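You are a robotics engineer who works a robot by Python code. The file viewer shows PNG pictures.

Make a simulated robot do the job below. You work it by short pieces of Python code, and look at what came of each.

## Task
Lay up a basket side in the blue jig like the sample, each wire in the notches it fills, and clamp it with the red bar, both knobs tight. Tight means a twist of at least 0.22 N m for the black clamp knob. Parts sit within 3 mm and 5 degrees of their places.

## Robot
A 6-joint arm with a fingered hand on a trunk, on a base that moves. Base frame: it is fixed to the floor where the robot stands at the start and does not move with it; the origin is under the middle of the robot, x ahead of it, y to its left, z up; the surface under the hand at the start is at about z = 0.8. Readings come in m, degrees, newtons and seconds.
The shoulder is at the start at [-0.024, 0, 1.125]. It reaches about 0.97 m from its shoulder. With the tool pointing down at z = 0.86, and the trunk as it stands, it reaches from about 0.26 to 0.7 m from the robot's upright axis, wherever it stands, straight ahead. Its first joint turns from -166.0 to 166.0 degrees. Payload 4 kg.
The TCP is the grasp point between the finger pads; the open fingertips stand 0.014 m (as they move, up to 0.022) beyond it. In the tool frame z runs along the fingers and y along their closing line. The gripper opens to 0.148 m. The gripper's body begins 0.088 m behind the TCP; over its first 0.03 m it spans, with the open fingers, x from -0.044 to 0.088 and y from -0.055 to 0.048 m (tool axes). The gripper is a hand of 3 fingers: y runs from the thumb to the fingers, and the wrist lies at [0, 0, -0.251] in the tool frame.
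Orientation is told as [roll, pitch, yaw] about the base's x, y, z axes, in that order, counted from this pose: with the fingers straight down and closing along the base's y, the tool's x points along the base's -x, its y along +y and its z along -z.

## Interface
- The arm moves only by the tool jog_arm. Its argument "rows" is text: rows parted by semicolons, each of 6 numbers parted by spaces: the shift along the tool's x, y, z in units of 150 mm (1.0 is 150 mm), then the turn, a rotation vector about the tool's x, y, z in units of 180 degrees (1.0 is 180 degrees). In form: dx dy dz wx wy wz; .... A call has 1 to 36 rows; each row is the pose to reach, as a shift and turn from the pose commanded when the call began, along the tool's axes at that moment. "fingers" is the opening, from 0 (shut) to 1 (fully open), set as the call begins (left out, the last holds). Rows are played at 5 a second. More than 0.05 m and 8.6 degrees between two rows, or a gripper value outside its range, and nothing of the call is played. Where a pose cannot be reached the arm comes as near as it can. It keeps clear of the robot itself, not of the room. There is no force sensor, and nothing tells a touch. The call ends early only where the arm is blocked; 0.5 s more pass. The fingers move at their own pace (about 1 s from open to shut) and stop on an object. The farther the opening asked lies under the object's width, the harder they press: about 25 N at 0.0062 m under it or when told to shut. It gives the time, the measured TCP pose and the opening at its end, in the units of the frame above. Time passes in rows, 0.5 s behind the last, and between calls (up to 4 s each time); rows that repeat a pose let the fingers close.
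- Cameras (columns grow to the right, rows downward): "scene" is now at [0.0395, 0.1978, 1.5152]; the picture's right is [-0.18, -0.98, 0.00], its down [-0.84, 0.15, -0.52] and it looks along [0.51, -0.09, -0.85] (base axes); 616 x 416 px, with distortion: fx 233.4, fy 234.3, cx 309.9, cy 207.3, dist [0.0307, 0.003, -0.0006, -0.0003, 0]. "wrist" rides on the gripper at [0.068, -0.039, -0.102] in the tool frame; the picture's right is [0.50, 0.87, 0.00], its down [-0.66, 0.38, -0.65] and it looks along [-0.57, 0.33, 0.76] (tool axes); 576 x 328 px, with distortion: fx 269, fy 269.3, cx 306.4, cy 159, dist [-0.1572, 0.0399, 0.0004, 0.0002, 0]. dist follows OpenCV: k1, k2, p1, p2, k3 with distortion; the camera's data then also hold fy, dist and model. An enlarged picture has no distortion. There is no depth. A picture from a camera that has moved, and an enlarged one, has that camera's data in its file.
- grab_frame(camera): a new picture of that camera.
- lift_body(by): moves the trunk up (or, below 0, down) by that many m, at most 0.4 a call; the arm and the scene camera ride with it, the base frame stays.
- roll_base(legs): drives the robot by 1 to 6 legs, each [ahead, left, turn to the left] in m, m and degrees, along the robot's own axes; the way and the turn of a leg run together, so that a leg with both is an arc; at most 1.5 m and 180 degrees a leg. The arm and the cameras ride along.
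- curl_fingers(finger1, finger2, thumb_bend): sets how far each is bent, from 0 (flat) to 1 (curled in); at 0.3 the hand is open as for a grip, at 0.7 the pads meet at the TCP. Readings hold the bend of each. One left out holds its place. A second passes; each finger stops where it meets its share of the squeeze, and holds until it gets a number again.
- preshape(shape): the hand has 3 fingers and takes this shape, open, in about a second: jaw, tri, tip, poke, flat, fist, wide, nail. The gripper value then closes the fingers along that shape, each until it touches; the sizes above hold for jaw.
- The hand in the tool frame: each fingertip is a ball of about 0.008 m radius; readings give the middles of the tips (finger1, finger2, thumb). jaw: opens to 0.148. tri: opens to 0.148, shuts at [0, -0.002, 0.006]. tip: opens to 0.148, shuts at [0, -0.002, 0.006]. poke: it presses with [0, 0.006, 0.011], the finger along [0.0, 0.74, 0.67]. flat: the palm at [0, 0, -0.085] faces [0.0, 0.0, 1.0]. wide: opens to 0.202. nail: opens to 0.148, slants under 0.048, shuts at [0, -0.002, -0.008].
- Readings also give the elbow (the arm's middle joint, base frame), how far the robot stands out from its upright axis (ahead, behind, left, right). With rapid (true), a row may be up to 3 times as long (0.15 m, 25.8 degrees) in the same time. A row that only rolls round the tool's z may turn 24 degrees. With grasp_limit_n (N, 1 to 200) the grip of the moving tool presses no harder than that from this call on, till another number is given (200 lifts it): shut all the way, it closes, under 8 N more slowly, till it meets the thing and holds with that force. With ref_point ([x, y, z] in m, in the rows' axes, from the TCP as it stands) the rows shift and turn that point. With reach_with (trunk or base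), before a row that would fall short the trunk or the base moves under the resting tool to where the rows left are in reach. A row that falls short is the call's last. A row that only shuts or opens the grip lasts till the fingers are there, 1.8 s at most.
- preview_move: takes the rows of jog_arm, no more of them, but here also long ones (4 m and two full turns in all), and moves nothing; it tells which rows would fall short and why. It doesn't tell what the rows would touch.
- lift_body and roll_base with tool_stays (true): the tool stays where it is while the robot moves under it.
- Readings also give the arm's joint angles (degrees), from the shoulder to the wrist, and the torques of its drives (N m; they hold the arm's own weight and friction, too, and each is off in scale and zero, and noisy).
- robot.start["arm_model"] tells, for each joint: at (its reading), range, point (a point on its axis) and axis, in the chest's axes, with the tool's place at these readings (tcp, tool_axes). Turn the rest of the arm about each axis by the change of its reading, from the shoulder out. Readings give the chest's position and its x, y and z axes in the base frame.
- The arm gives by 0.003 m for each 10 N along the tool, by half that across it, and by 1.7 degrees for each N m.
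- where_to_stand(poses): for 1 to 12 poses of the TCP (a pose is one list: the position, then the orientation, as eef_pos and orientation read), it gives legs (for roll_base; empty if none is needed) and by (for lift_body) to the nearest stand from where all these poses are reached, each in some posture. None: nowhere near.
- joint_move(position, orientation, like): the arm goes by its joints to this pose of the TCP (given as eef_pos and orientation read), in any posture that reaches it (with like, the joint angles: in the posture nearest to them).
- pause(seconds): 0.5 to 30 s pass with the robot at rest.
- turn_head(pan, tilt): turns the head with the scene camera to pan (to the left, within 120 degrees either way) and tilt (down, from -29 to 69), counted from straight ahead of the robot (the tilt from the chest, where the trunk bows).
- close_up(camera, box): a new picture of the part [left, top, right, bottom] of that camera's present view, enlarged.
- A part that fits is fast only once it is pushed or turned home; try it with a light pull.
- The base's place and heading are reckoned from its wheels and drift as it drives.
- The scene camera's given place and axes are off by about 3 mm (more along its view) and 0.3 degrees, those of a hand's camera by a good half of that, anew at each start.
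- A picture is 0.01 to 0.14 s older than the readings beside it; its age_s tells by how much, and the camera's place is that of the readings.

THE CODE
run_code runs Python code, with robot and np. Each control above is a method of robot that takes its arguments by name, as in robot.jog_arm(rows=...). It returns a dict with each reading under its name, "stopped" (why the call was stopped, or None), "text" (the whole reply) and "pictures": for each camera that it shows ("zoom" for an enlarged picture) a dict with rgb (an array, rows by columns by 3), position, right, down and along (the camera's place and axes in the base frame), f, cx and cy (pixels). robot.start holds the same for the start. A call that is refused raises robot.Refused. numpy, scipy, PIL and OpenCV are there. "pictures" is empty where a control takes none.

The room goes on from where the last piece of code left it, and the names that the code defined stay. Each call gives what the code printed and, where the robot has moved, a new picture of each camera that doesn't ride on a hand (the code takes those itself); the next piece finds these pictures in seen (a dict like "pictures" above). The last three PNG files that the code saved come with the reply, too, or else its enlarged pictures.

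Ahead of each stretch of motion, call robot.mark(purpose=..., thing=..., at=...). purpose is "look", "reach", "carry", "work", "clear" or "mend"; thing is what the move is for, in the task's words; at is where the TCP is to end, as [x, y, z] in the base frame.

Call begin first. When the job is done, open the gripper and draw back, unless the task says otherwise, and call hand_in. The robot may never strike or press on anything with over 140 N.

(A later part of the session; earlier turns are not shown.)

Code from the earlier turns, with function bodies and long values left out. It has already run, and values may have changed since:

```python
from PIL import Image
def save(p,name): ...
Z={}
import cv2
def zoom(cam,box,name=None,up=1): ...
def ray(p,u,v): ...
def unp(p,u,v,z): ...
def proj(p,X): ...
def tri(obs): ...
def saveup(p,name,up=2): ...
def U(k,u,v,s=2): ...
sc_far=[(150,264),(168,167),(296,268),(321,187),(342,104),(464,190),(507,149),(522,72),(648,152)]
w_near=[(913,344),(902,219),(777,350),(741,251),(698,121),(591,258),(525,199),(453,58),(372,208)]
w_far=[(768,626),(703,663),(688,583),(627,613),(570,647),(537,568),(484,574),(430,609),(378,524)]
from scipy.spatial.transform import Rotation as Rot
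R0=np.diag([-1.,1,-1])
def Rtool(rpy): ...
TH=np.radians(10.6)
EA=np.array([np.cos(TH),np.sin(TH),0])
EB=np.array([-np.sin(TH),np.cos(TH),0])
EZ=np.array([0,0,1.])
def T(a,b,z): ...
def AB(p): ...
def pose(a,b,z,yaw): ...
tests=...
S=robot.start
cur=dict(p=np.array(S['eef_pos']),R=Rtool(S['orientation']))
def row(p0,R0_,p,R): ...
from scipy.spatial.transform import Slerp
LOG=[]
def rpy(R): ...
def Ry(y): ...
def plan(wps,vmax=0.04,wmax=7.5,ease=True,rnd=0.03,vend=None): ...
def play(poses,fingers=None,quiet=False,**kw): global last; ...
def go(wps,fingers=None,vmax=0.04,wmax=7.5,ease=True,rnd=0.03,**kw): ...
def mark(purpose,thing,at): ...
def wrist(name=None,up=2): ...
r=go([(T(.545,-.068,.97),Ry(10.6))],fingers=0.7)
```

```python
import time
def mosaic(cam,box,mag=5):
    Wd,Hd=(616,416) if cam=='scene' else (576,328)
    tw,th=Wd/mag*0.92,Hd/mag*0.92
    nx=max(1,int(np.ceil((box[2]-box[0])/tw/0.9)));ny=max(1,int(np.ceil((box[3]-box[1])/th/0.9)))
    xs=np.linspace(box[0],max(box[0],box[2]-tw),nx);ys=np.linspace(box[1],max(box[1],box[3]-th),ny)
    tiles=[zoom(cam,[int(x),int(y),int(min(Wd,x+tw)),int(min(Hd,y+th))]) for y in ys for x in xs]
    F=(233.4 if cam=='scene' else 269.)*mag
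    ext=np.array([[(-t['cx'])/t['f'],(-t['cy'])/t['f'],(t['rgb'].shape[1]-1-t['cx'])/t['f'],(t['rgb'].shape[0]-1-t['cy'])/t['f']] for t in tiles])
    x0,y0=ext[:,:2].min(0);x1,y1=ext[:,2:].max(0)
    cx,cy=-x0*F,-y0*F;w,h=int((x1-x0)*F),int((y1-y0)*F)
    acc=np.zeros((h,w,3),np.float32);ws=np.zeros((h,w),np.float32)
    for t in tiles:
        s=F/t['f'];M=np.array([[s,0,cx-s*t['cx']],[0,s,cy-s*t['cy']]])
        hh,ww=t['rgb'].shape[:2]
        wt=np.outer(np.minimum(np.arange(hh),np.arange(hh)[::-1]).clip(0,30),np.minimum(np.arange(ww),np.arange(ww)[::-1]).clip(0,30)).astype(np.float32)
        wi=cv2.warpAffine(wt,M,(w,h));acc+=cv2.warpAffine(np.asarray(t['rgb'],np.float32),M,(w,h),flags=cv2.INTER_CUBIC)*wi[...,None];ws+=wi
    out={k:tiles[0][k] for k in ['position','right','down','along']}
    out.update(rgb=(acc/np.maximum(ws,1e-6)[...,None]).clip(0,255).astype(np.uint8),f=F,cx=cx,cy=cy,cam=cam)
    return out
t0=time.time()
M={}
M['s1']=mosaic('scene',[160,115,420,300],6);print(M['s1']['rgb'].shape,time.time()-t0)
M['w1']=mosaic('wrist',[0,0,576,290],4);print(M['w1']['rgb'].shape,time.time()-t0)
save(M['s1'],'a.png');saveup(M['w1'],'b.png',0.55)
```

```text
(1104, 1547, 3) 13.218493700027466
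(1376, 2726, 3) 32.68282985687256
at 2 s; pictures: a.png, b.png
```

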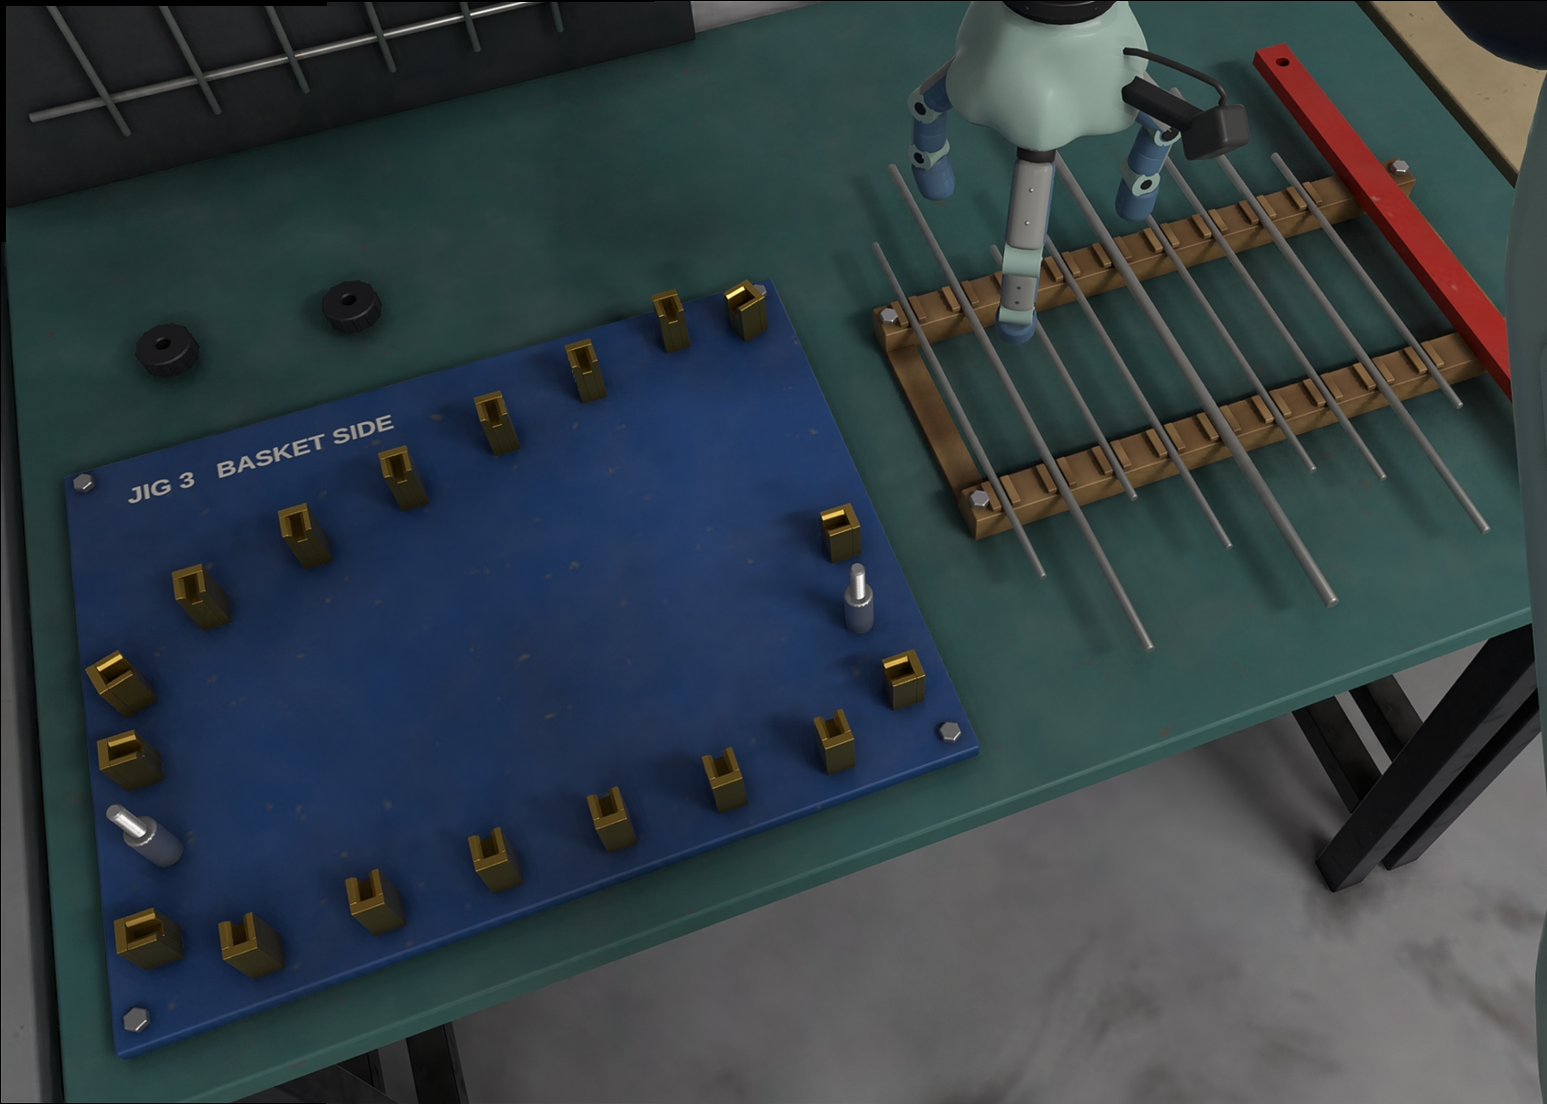

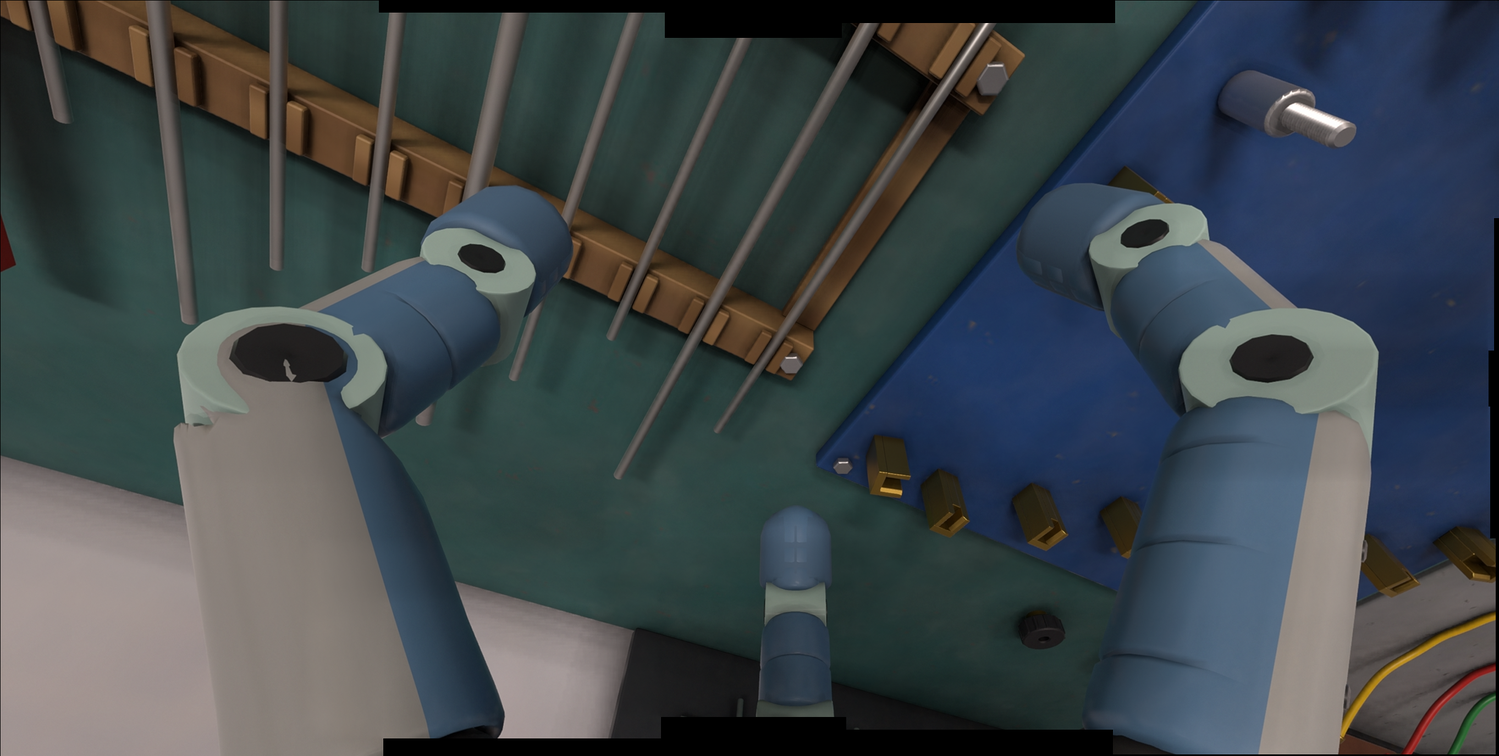

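```python
from PIL import ImageDraw
IM=dict(Z);IM.update(M)
def sheet(items,name,half=20,mag=6,cols=6,gain=1.3):
    n=len(items);rows=(n+cols-1)//cols;s=2*half*mag
    out=Image.new('RGB',(cols*(s+4),rows*(s+4)),'white')
    for i,(lab,k,u,v) in enumerate(items):
        p=IM[k] if isinstance(k,str) else k
        Mx=np.array([[mag,0,s/2-mag*u],[0,mag,s/2-mag*v]],float)
        im=cv2.warpAffine(np.asarray(p['rgb'],np.uint8),Mx,(s,s),flags=cv2.INTER_CUBIC)
        im=Image.fromarray((im.astype(float)*gain).clip(0,255).astype(np.uint8));d=ImageDraw.Draw(im)
        c=s//2
        for a,b in [((c-14,c),(c-4,c)),((c+4,c),(c+14,c)),((c,c-14),(c,c-4)),((c,c+4),(c,c+14))]: d.line([a,b],fill=(255,0,0))
        d.text((3,3),lab+' '+(k if isinstance(k,str) else ''),fill=(255,255,0))
        out.paste(im,((i%cols)*(s+4),(i//cols)*(s+4)))
    out.save(name)
OBS={}
def ob(n,k,u,v,s=1): OBS[(n,k)]=np.array([(u+.5)/s-.5,(v+.5)/s-.5])
for n,uv in dict(jb_br=(950,731),jb_tr=(760,290),jb_tl=(82,482),jb_bl=(135,1019),rb_nl=(980,497),rb_fl=(889,315),rb_fr=(1400,166),sR=(857,570),sL=(115,813),k1=(348,299),k2=(163,344),barF=(1282,62),
  n0=(1043,575),n1=(1149,647),n2=(1134,497),n3=(1229,544),n4=(1332,601),n5=(1313,469),n6=(1383,476),n7=(1485,528),n8=(1459,404),f0=(876,245),f1=(893,168),f8=(1276,157)).items(): ob(n,'s1',*uv)
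for n,uv in dict(jb_tr=(842,467),rb_nl=(992,80),rb_fl=(791,365),sR=(1344,134),k1=(1044,638),f0=(718,430),f1=(618,476),f2=(611,337),f3=(514,377),f4=(423,421),f5=(367,269),f6=(276,267),f8=(63,119)).items(): ob(n,'w1',*uv,.55)
for n,uv in dict(jb_br=(677,168),sR=(625,606),rb_nl=(171,535),n1=(197,20),n0=(222,320)).items(): ob(n,'w_j',*uv,2)
for n,uv in dict(jb_tr=(106,243),k1=(601,499)).items(): ob(n,'w_j2',*uv,2)
for i in range(2,9): ob('n%d'%i,'w_rk',*w_near[i],2.2)
ob('rb_fl','w_rk',809,583,2.2)
it=[(n,k,*uv) for (n,k),uv in OBS.items()]
sheet(it[:24],'a.png');sheet(it[24:37],'b.png',half=40,mag=3);sheet(it[37:],'c.png')
```

```text
at 2 s; pictures: a.png, b.png, c.png
```

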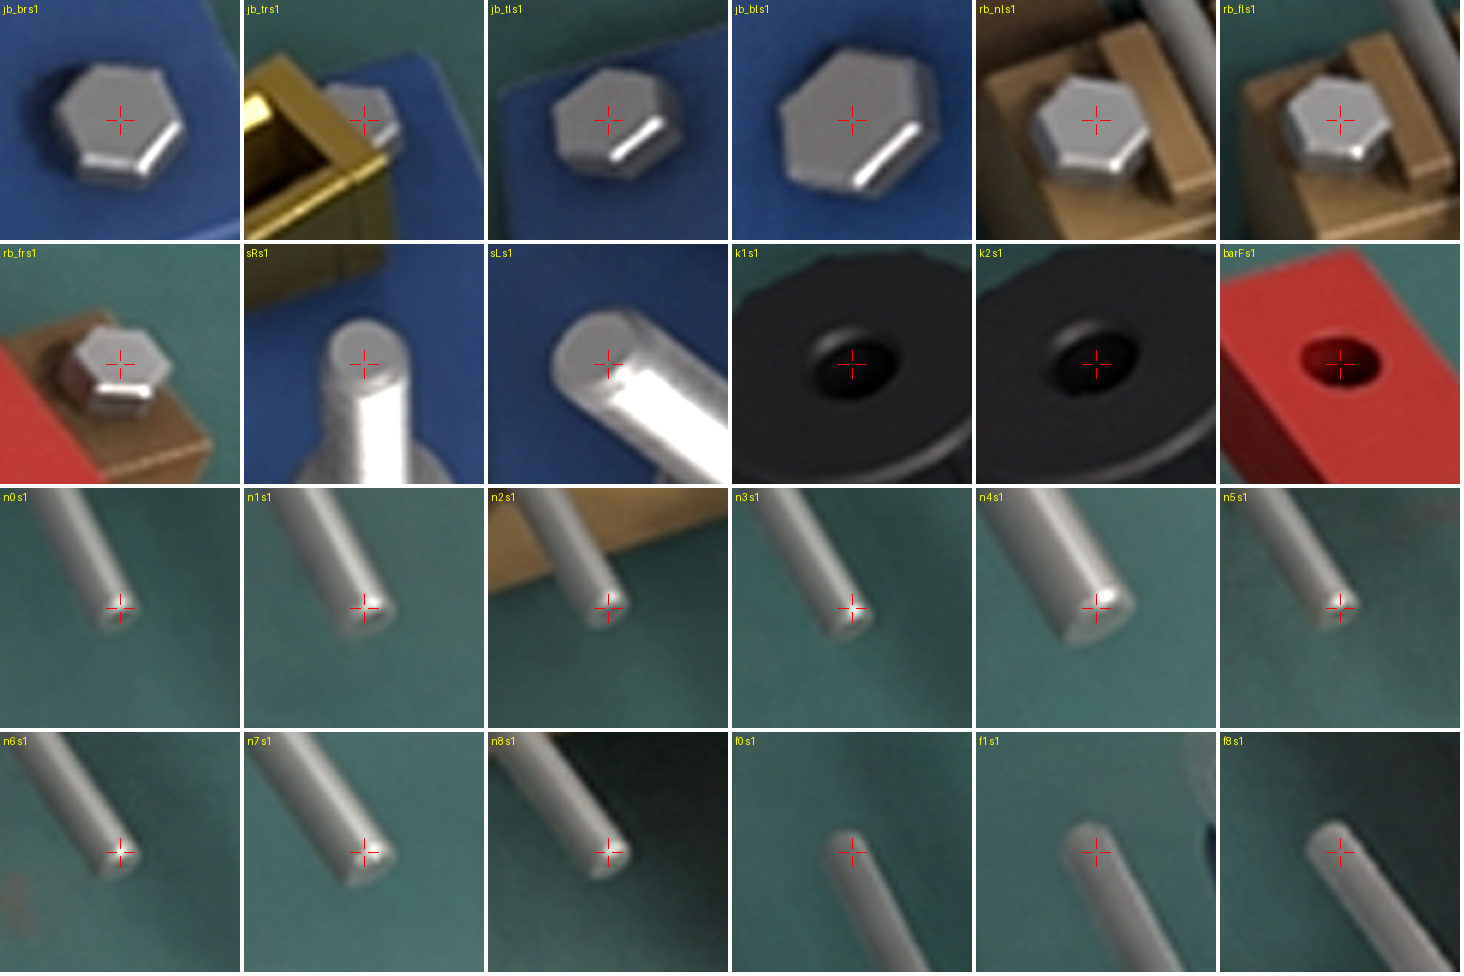

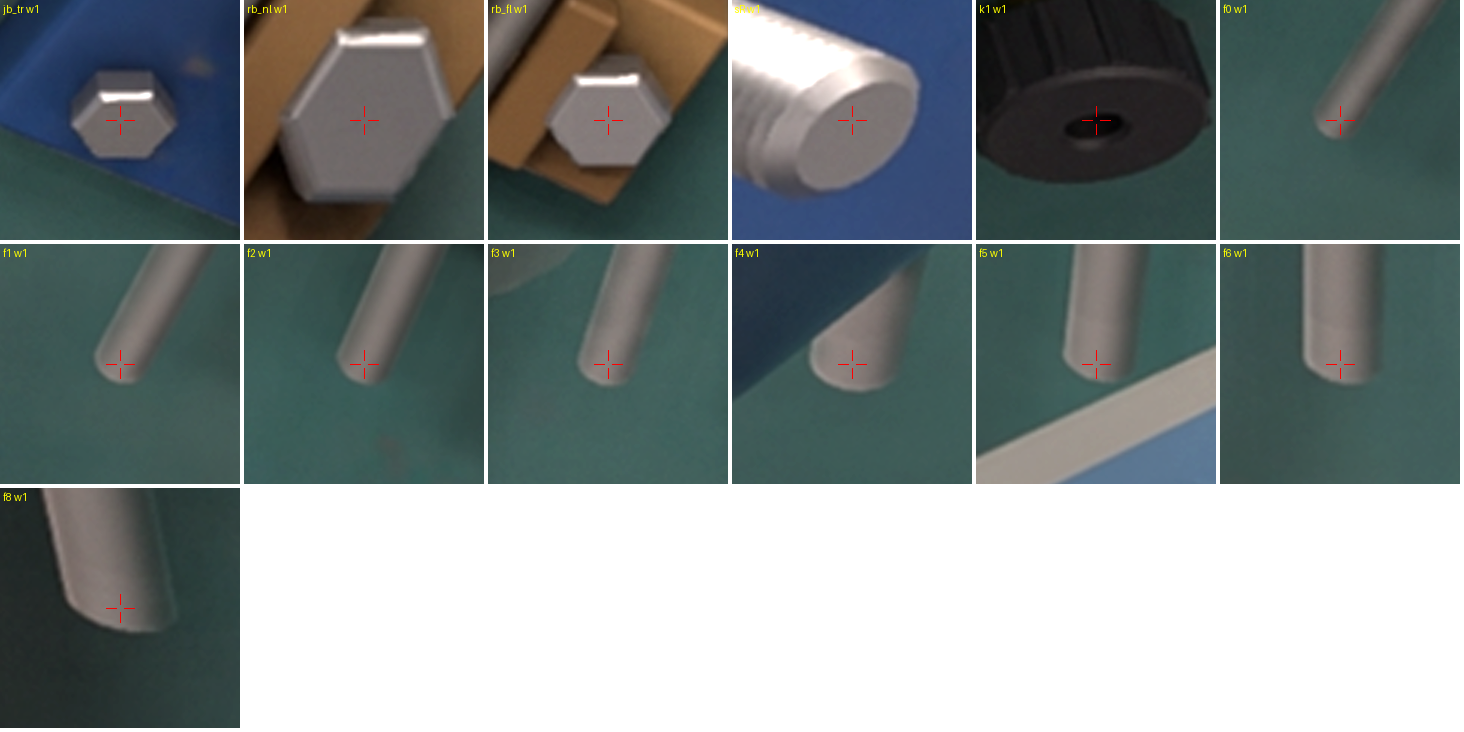

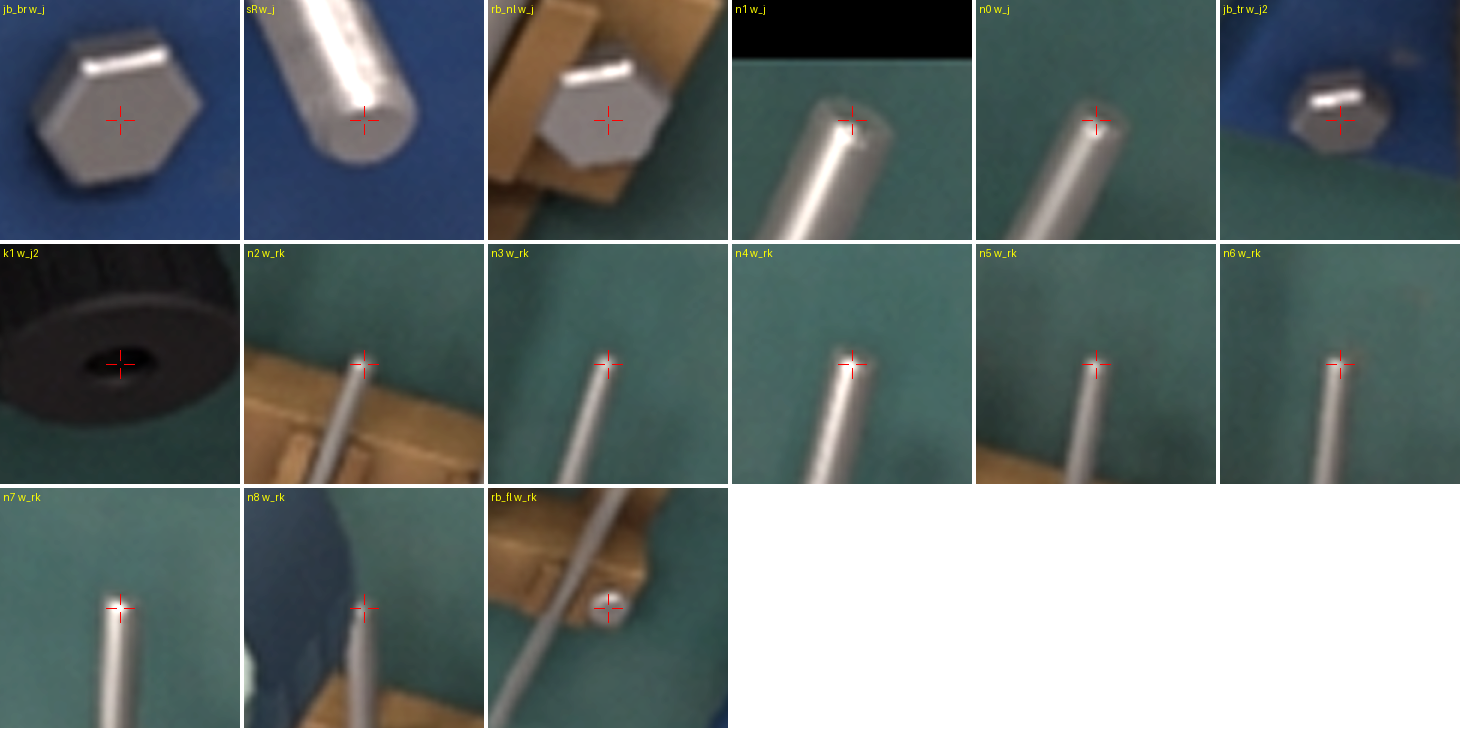

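```python
from scipy.optimize import least_squares
def adj(k,d,mag):
    for n,o in d.items(): OBS[(n,k)]=OBS[(n,k)]+np.array(o)/mag
adj('s1',dict(jb_br=(0,-7),jb_tr=(-4,-7),jb_tl=(1,-6),jb_bl=(-2,-2),rb_nl=(-2,-3),rb_fl=(-1,-7),rb_fr=(1,-8),sR=(1,-14),sL=(-12,-11),k1=(-1,-2),k2=(-2,-5),barF=(1,-3),
 n0=(-3,10),n1=(5,11),n2=(-1,5),n3=(1,16),n4=(3,15),n5=(-3,8),n6=(-1,11),n7=(7,16),n8=(2,10),f0=(-5,-10),f1=(-11,-13),f8=(-13,-15)),6)
adj('w1',dict(jb_tr=(2,9),rb_nl=(2,-1),rb_fl=(0,5),sR=(4,15),k1=(0,8),f0=(-4,4),f1=(0,3),f2=(-1,3),f3=(-2,6),f4=(0,7),f5=(2,3),f6=(3,3),f8=(2,4)),3)
adj('w_j',dict(jb_br=(0,2),sR=(-1,9),rb_nl=(-2,1),n1=(2,0),n0=(4,-3)),6)
adj('w_j2',dict(jb_tr=(-1,6),k1=(0,4)),6)
adj('w_rk',dict(n2=(-1,-3),n3=(0,-5),n4=(2,-7),n5=(1,-3),n6=(0,-3),n7=(0,-4),n8=(0,-3),rb_fl=(0,3)),6)
for i in range(2,8):
    if i!=4 or True: ob('f%d'%i,'rk',*sc_far[i],2)
ob('f7','w1',188,321,.55); del OBS[('f7','w1')]
ob('f7','w_rk',*w_far[7],2.2)
ob('barN','rk',1056,545,2);ob('barN','w_rk',240,10,2.2)
POSE={k:('s' if not k.startswith('w') else 'w0') for k in IM};POSE['w1']='w1'
SIG={'w_rk':0.5,'rk':0.7}
def corr(p,c):
    """apply mount correction c (camera axes: shift, rotvec)"""
    B=np.stack([p['right'],p['down'],p['along']],1).astype(float)
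    u,_,vt=np.linalg.svd(B);B=u@vt
    q=dict(p);q['position']=np.array(p['position'])+B@c[:3]
    B2=B@Rot.from_rotvec(c[3:6]).as_matrix();q['right'],q['down'],q['along']=B2.T
    return q
RAD=[.0025,.003,.0025,.0025,.004,.0025,.0025,.003,.0025]
CAL=dict(s=np.zeros(6),w=np.zeros(6));PN={};PT={}
def cam(k):
    p=IM[k];g=POSE[k]
    c=CAL[g[0]]+PN.get(g,np.zeros(6));return corr(p,c)
def BA(extra=None,verbose=True):
    names=sorted({n for n,k in OBS});groups=sorted({POSE[k] for n,k in OBS if POSE[k]!='s'})
    X0=[]
    for n in names:
        if n in PT: X0.append(PT[n]);continue
        o=[(cam(k),*uv) for (m,k),uv in OBS.items() if m==n]
        X0.append(tri(o)[0] if len({POSE[k] for m,k in OBS if m==n})>1 else unp(*o[0],0.83))
    x0=np.concatenate([CAL['s'],CAL['w']]+[PN.get(g,np.zeros(6)) for g in groups]+X0)
    byk={}
    for (n,k),uv in OBS.items(): byk.setdefault(k,[]).append((names.index(n),uv))
    def setp(x):
        CAL['s']=x[:6];CAL['w']=x[6:12]
        for i,g in enumerate(groups): PN[g]=x[12+6*i:18+6*i]
        X=x[12+6*len(groups):].reshape(-1,3)
        for n,v in zip(names,X): PT[n]=v
        return X
    def res(x):
        X=setp(x);r=[CAL['s']/np.array([.003,.003,.005]+[np.radians(.3)]*3),CAL['w']/np.array([.0017,.0017,.0025]+[np.radians(.17)]*3)]
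        for g in groups: r.append(PN[g]/np.array([.0003]*3+[np.radians(.08)]*3))
        for k,l in byk.items():
            r.append(((proj(cam(k),X[[i for i,_ in l]])-np.array([uv for _,uv in l]))/SIG.get(k,.7)).ravel())
        def same(v,s=.0002): v=np.array(v);r.append((v-v.mean())/s)
        same([PT[n][2] for n in ['jb_br','jb_tr','jb_tl','jb_bl']]);same([PT[n][2] for n in ['rb_nl','rb_fl','rb_fr']])
        same([PT['sR'][2],PT['sL'][2]]);same([PT['k1'][2],PT['k2'][2]]);same([PT['barF'][2],PT['barN'][2]])
        same([PT[e+str(i)][2]-RAD[i] for e in 'nf' for i in range(9)],.0003)
        r.append((PT['jb_br']+PT['jb_tl']-PT['jb_tr']-PT['jb_bl'])/.0003)
        r.append([(np.linalg.norm(PT['jb_br']-PT['jb_tl'])-np.linalg.norm(PT['jb_tr']-PT['jb_bl']))/.0004])
        if extra: extra(r,same)
        return np.concatenate(r)
    s=least_squares(res,x0,x_scale=0.001,loss='soft_l1',f_scale=2.);res(s.x)
    cov=np.linalg.pinv(s.jac.T@s.jac);sd=np.sqrt(np.diag(cov))
    if verbose:
        print('cost',s.cost,len(s.fun))
        f=lambda c:np.r_[c[:3]*1e3,np.degrees(c[3:6])].round(2)
        print('scene',f(CAL['s']),f(sd[:6]));print('wrist',f(CAL['w']),f(sd[6:12]))
        for g in groups: print(g,f(PN[g]))
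        for i,n in enumerate(names):
            e={k:np.round(proj(cam(k),PT[n])[0]-uv,1).tolist() for (m,k),uv in OBS.items() if m==n}
            print(n,AB(PT[n]),(sd[12+6*len(groups)+3*i:][:3]*1e3).round(1),e)
BA()
```

```text
cost 11.038442334403172 181
scene [ 0.7  -0.06  3.59 -0.27 -0.16 -0.11] [1.8  1.85 2.36 0.1  0.1  0.12]
wrist [ 0.27 -0.   -0.95  0.07  0.06  0.05] [1.58 1.52 2.24 0.1  0.12 0.13]
w0 [ 0.05  0.02 -0.04  0.04  0.04 -0.  ]
w1 [-0.04 -0.02  0.02 -0.02 -0.03  0.01]
barF [ 0.7473 -0.3655  0.8343] [5.  3.3 4.5] {'s1': [0.0, -0.0]}
barN [ 0.3673 -0.3669  0.8343] [2.8 2.9 4.4] {'rk': [0.1, 0.2], 'w_rk': [-0.0, 0.1]}
f0 [ 0.6928 -0.0334  0.8259] [2.2 1.9 2.3] {'s1': [-0.3, 0.6], 'w1': [-0.3, 0.0]}
f1 [ 0.7566 -0.0693  0.8263] [2.4 1.9 2.3] {'s1': [0.3, -0.3], 'w1': [0.2, 0.0]}
f2 [ 0.6627 -0.1055  0.8258] [2.1 1.9 2.3] {'w1': [0.0, -0.1], 'rk': [-0.1, -0.3]}
f3 [ 0.7126 -0.1412  0.8258] [2.3 1.9 2.3] {'w1': [0.0, -0.1], 'rk': [-0.2, -0.3]}
f4 [ 0.7677 -0.1772  0.8273] [2.6 2.  2.3] {'w1': [0.0, -0.3], 'rk': [-0.5, -0.8]}
f5 [ 0.6829 -0.213   0.8258] [2.3 2.  2.3] {'w1': [0.0, -0.1], 'rk': [-0.2, -0.3]}
f6 [ 0.7026 -0.2487  0.8258] [2.4 2.1 2.3] {'w1': [-0.0, -0.0], 'rk': [-0.2, 0.0]}
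f7 [ 0.7556 -0.2847  0.8263] [2.7 2.2 2.3] {'rk': [0.0, -0.4], 'w_rk': [0.1, -0.3]}
f8 [ 0.6726 -0.3202  0.8258] [2.4 2.3 2.3] {'s1': [0.1, 0.8], 'w1': [-0.1, 0.2]}
jb_bl [0.3539 0.4734 0.8181] [1.8 2.  2.3] {'s1': [-0.2, -0.4]}
jb_br [0.3549 0.0484 0.8181] [1.7 1.7 2.3] {'s1': [0.4, -0.3], 'w_j': [0.1, -0.5]}
jb_tl [0.6886 0.4741 0.8181] [2.2 2.1 2.3] {'s1': [0.1, 0.1]}
jb_tr [0.6895 0.049  0.8181] [2.1 1.8 2.3] {'s1': [-0.8, 0.2], 'w1': [0.1, 0.1], 'w_j2': [-0.2, -0.1]}
k1 [0.7717 0.3009 0.8228] [2.3 2.  2.4] {'s1': [0.0, 0.1], 'w1': [-0.1, 0.2], 'w_j2': [0.1, -0.3]}
k2 [0.7761 0.4168 0.8228] [2.4 2.2 2.4] {'s1': [0.0, -0.0]}
n0 [ 0.4207 -0.0341  0.8258] [1.8 1.7 2.3] {'s1': [0.2, -0.1], 'w_j': [0.1, 0.1]}
n1 [ 0.3574 -0.0702  0.8264] [1.8 1.7 2.3] {'s1': [-0.3, 0.1], 'w_j': [-0.2, -0.2]}
n2 [ 0.4507 -0.1059  0.8258] [1.9 1.8 2.3] {'s1': [0.2, -0.1], 'w_rk': [0.3, 0.1]}
n3 [ 0.4008 -0.1422  0.8258] [1.9 1.8 2.3] {'s1': [-0.0, 0.1], 'w_rk': [-0.1, 0.0]}
n4 [ 0.3466 -0.1782  0.8273] [1.9 1.8 2.3] {'s1': [0.1, -0.2], 'w_rk': [0.2, -0.0]}
n5 [ 0.4307 -0.2138  0.8258] [2.  1.9 2.3] {'s1': [0.4, -0.1], 'w_rk': [0.3, 0.2]}
n6 [ 0.4111 -0.2497  0.8258] [2.  1.9 2.3] {'s1': [0.2, 0.1], 'w_rk': [0.0, 0.2]}
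n7 [ 0.358  -0.2859  0.8263] [2.  1.9 2.3] {'s1': [-0.2, -0.3], 'w_rk': [0.0, -0.3]}
n8 [ 0.441  -0.321   0.8258] [2.1 2.  2.3] {'s1': [-0.2, 0.3], 'w_rk': [-0.2, 0.1]}
rb_fl [ 0.6317 -0.0205  0.8276] [2.  1.8 2.2] {'s1': [0.2, 0.1], 'w1': [-0.0, 0.0], 'w_rk': [0.2, 0.3]}
rb_fr [ 0.6323 -0.3953  0.8276] [2.6 2.4 2.2] {'s1': [0.0, -0.0]}
rb_nl [ 0.4821 -0.0209  0.8276] [1.8 1.7 2.2] {'s1': [0.1, 0.5], 'w1': [0.2, 0.2], 'w_j': [-1.0, -0.1]}
sL [0.4359 0.4516 0.8726] [1.9 2.  2.2] {'s1': [0.0, -0.0]}
sR [0.4368 0.0707 0.8726] [1.8 1.6 2.1] {'s1': [0.1, 0.3], 'w1': [-0.1, -0.2], 'w_j': [0.4, 0.8]}
at 2 s; pictures: none, as the robot has not moved
```

```python
r=go([(T(.557,-.0655,.856),Ry(10.7))],fingers=0.215)
print(r['fingertips'],r['bend'])
IM['w2']=mosaic('wrist',[100,0,520,290],3);POSE['w2']='w2'
saveup(IM['w2'],'a.png',0.9)
IM['s2']=zoom('scene',[295,115,385,200],'b.png',2);POSE['s2']='s'
```

```text
t 3.8 n 5 stop None abz [ 0.5573 -0.0652  0.8554] ori [-0.1, -0.1, 10.8] err mm [ 0.3  0.3 -0.6] deg [-0.08 -0.12  0.1 ] open 0.0369 tq [-0.56, -18.58, -0.09, -4.5, -0.07, -0.21, 0.14]
[[0.0165, 0.0103, 0.0034], [-0.0176, 0.0102, 0.0033], [0.0004, -0.0232, 0.0039]] [0.65, 0.65, 0.6]
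at 4 s; pictures: scene, a.png, b.png
```

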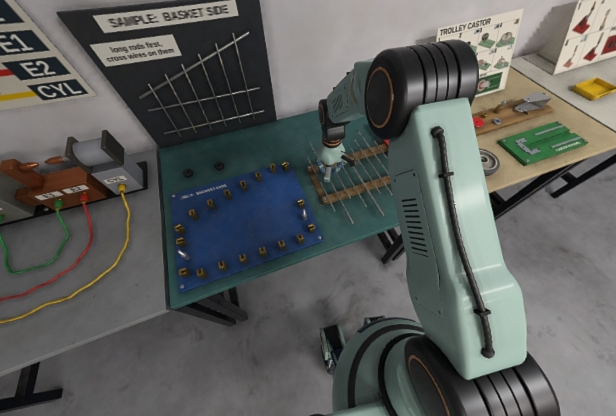

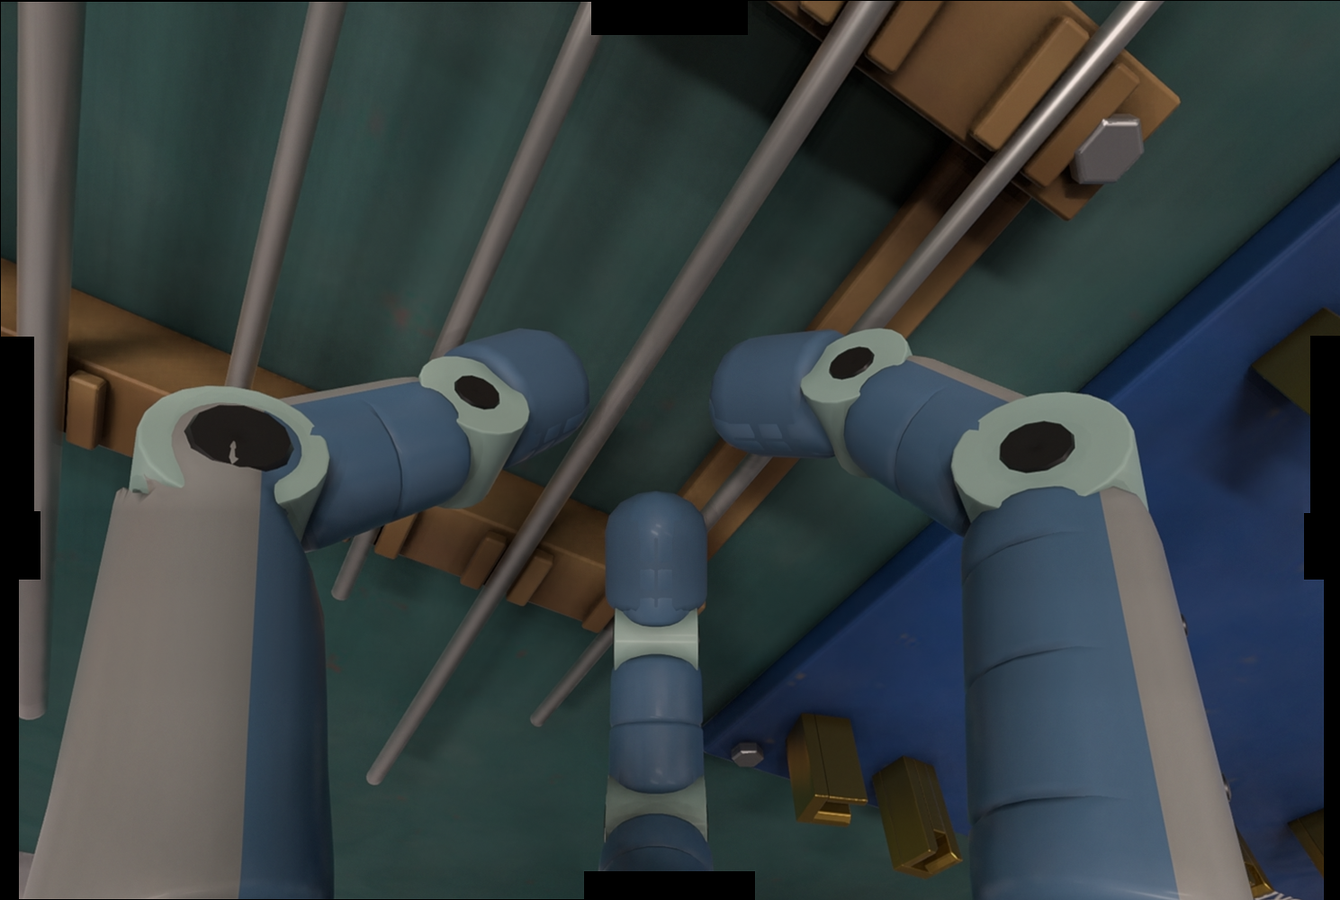

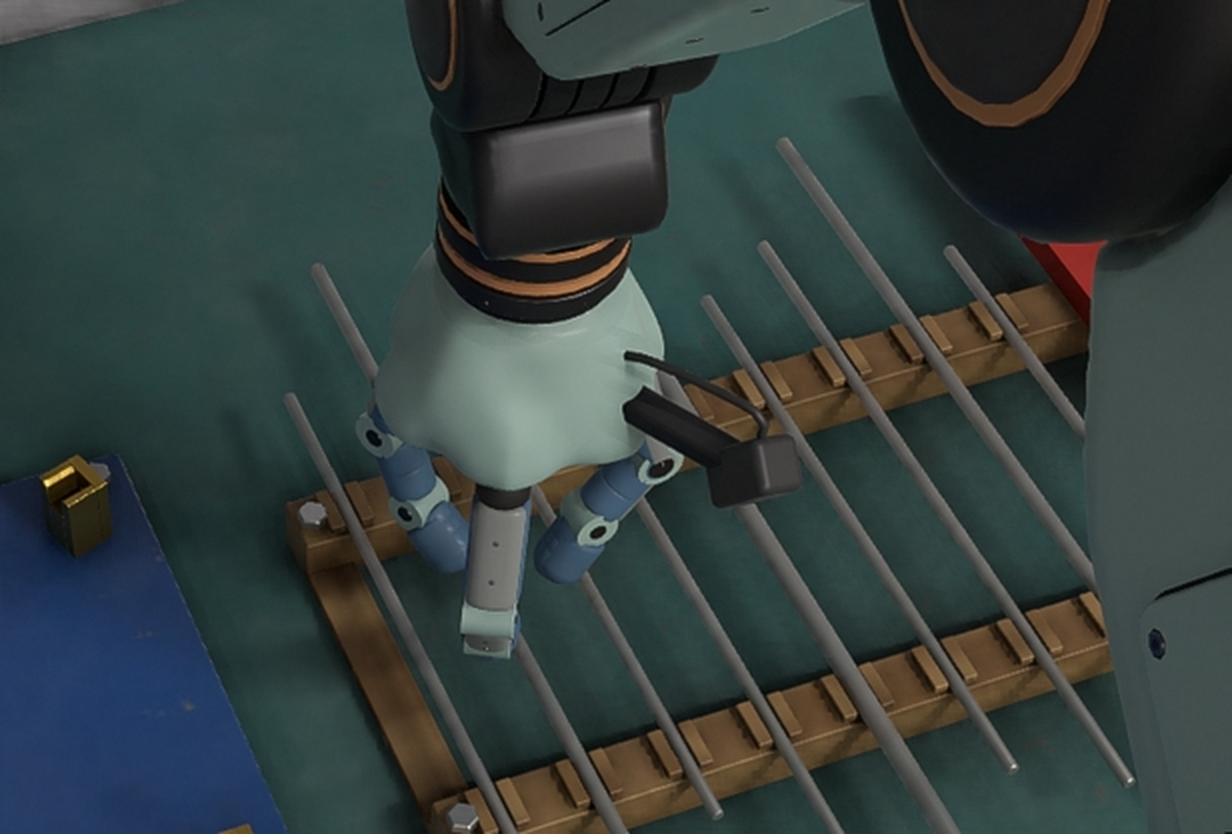

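```python
def toolpose(r): return np.array(r['eef_pos']),Rtool(r['orientation'])
def overlay(p,name,pts=(),lines=(),balls=(),box=None,up=1,gain=1.2):
    im=np.asarray(p['rgb']);x0=y0=0
    if box is not None:
        x0,y0,x1,y1=[int(v) for v in box]
    else: x0,y0,x1,y1=0,0,im.shape[1],im.shape[0]
    Mx=np.array([[up,0,-up*x0],[0,up,-up*y0]],float)
    im=cv2.warpAffine(im.astype(np.uint8),Mx,(int((x1-x0)*up),int((y1-y0)*up)),flags=cv2.INTER_CUBIC)
    im=(im*gain).clip(0,255).astype(np.uint8).copy()
    f=lambda X:((proj(p,X)-[x0,y0])*up*16).round().astype(int)
    for X in pts:
        c=f(X)[0];cv2.circle(im,tuple(map(int,c)),24,(255,0,0),-1,cv2.LINE_AA,4)
    for L in lines:
        cv2.polylines(im,[f(np.array(L)).astype(np.int32)],False,(0,255,0),1,cv2.LINE_AA,4)
    for X,rad in balls:
        d=X-p['position'];d/=np.linalg.norm(d);e1=np.cross(d,[.3,.5,.8]);e1/=np.linalg.norm(e1);e2=np.cross(d,e1)
        L=[X+rad*(np.cos(t)*e1+np.sin(t)*e2) for t in np.linspace(0,2*np.pi,40)]
        cv2.polylines(im,[f(np.array(L)).astype(np.int32)],False,(255,255,0),1,cv2.LINE_AA,4)
    if name: Image.fromarray(im).save(name)
    return im
p,R=toolpose(last);tips=[p+R@np.array(t) for t in last['fingertips']]
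overlay(cam('w2'),'a.png',pts=list(PT.values()),balls=[(t,.008) for t in tips],lines=[[PT['n1']*.7+PT['f1']*.3,PT['f1']]],box=[350,100,1350,950],up=1.3)
overlay(cam('s2'),'b.png',balls=[(t,.008) for t in tips],box=[150,180,380,360],up=4)
it=[(n,'w2',*proj(cam('w2'),PT[n])[0]) for n in ['rb_nl','jb_tr','f0','f1','f2','f4']]
sheet(it,'c.png',half=60,mag=2)
```

```text
at 4 s; pictures: a.png, b.png, c.png
```

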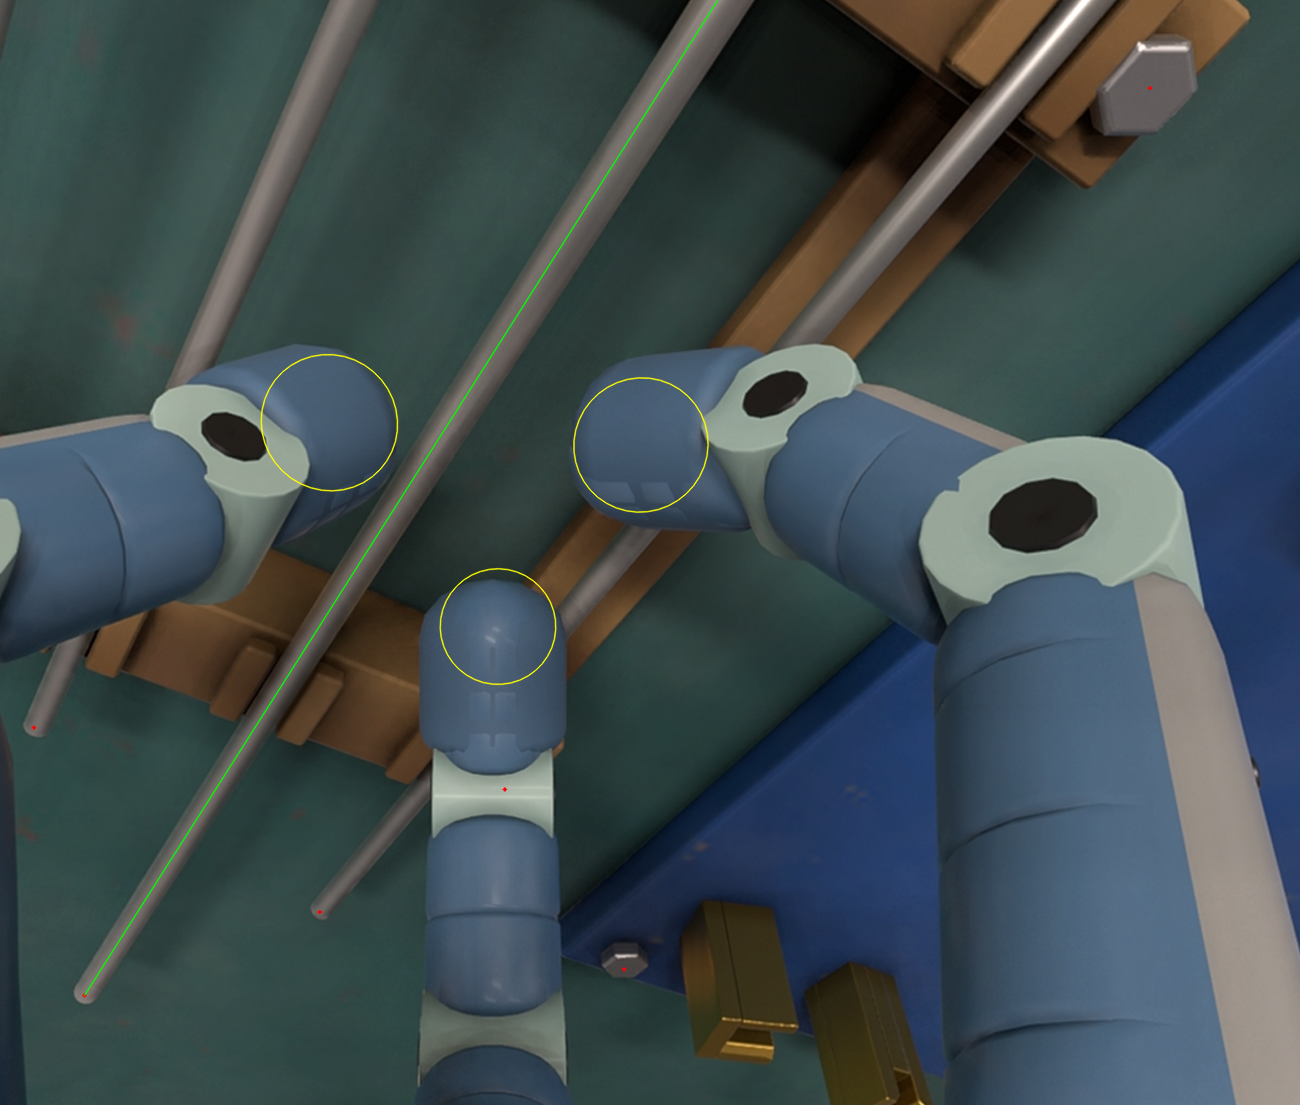

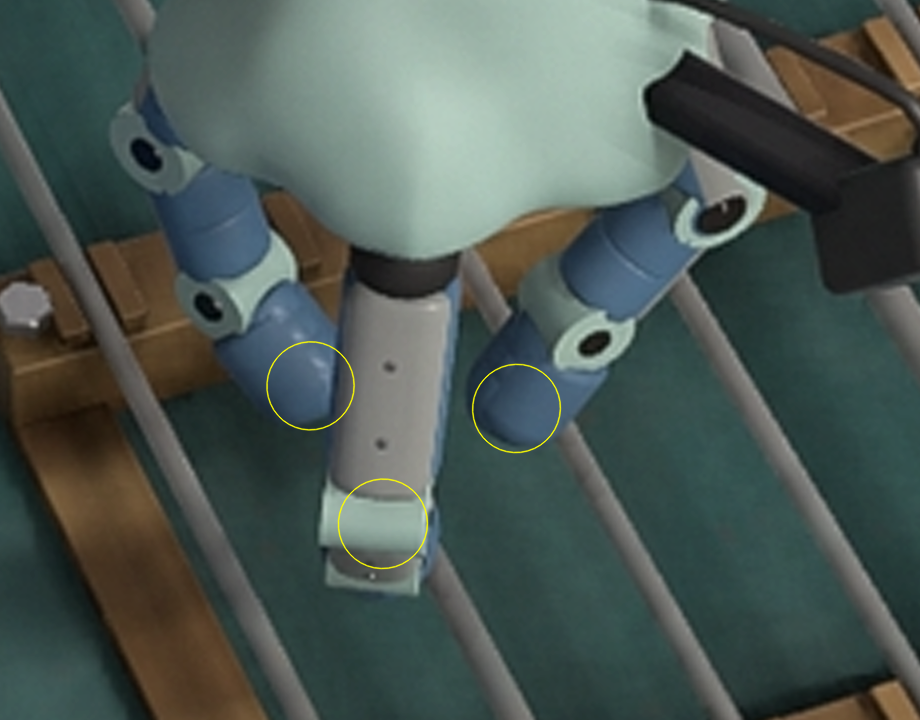

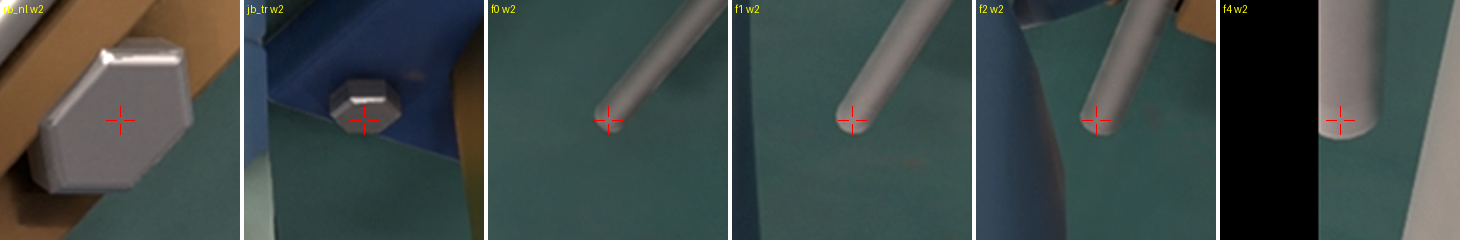

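```python
for (n,k,u,v),o in zip(it,[(-1,3),(2,-2),(1,0),(1,0),(3,0),(4,0)]): OBS[(n,k)]=np.array([u,v])+np.array(o)/2
SIG['w2']=0.8
BA(verbose=False)
def ortho(p,a,b,z,half=0.018,ppm=8,gain=1.5,grid=True,ang=0):
    n=int(2*half*1000*ppm);g=(np.arange(n)-n/2)/ppm/1000
    c,s=np.cos(np.radians(ang)),np.sin(np.radians(ang));ea=c*EA+s*EB;eb=-s*EA+c*EB
    X=T(a,b,z)-g[:,None,None]*ea-g[None,:,None]*eb
    uv=proj(p,X.reshape(-1,3)).reshape(n,n,2).astype(np.float32)
    im=cv2.remap(np.asarray(p['rgb'],np.uint8),uv[...,0],uv[...,1],cv2.INTER_CUBIC)
    im=Image.fromarray((im*gain).clip(0,255).astype(np.uint8));d=ImageDraw.Draw(im)
    if grid:
        for i in range(-10,11):
            for j in range(-10,11):
                x=n//2+i*5*ppm;y=n//2+j*5*ppm
                d.ellipse([x-1,y-1,x+1,y+1],fill=(255,0,0) if i==j==0 else (0,255,255))
    return im
def tile(ims,name,cols=5,labs=None):
    w,h=ims[0].size;rows=(len(ims)+cols-1)//cols
    out=Image.new('RGB',(cols*(w+4),rows*(h+4)),'white')
    for i,im in enumerate(ims):
        if labs: ImageDraw.Draw(im).text((3,3),str(labs[i]),fill=(255,255,0))
        out.paste(im,((i%cols)*(w+4),(i//cols)*(h+4)))
    out.save(name)
postpx=dict(LnR=(902,665),LnL=(138,929),LmR=(839,517),LmL=(120,749),LtR=(743,296),LtL=(109,672),
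 N0=(237,934),N1=(365,889),N2=(488,846),N3=(607,806),N4=(721,766),N5=(831,728),F0=(190,581),F1=(295,521),F2=(395,463),F3=(490,407),F4=(580,355),F5=(667,303))
s1=cam('s1')
ims=[]
for n,uv in postpx.items():
    z=.8455 if n[0]=='L' else .849
    x=AB(unp(s1,*uv,z));print(n,x)
    ims.append(ortho(s1,x[0],x[1],z,half=0.015,ppm=8))
tile(ims,'a.png',6,list(postpx))
overlay(cam('w2'),'b.png',box=[850,760,1110,1000],up=4,gain=1.8)
overlay(cam('w_j'),'c.png',box=[280,100,520,215],up=5,gain=1.8)
```

```text
LnR [0.3874 0.0642 0.8455]
LnL [0.3851 0.457  0.8455]
LmR [0.4872 0.0643 0.8455]
LmL [0.4846 0.4571 0.8455]
LtR [0.6634 0.0655 0.8455]
LtL [0.5322 0.4588 0.8455]
N0 [0.3644 0.4117 0.849 ]
N1 [0.3648 0.3509 0.849 ]
N2 [0.3651 0.2906 0.849 ]
N3 [0.3645 0.2306 0.849 ]
N4 [0.3649 0.1711 0.849 ]
N5 [0.3649 0.1119 0.849 ]
F0 [0.5716 0.4113 0.849 ]
F1 [0.5907 0.3517 0.849 ]
F2 [0.6105 0.292  0.849 ]
F3 [0.6309 0.2321 0.849 ]
F4 [0.6504 0.1727 0.849 ]
F5 [0.6716 0.112  0.849 ]
at 4 s; pictures: a.png, b.png, c.png
```

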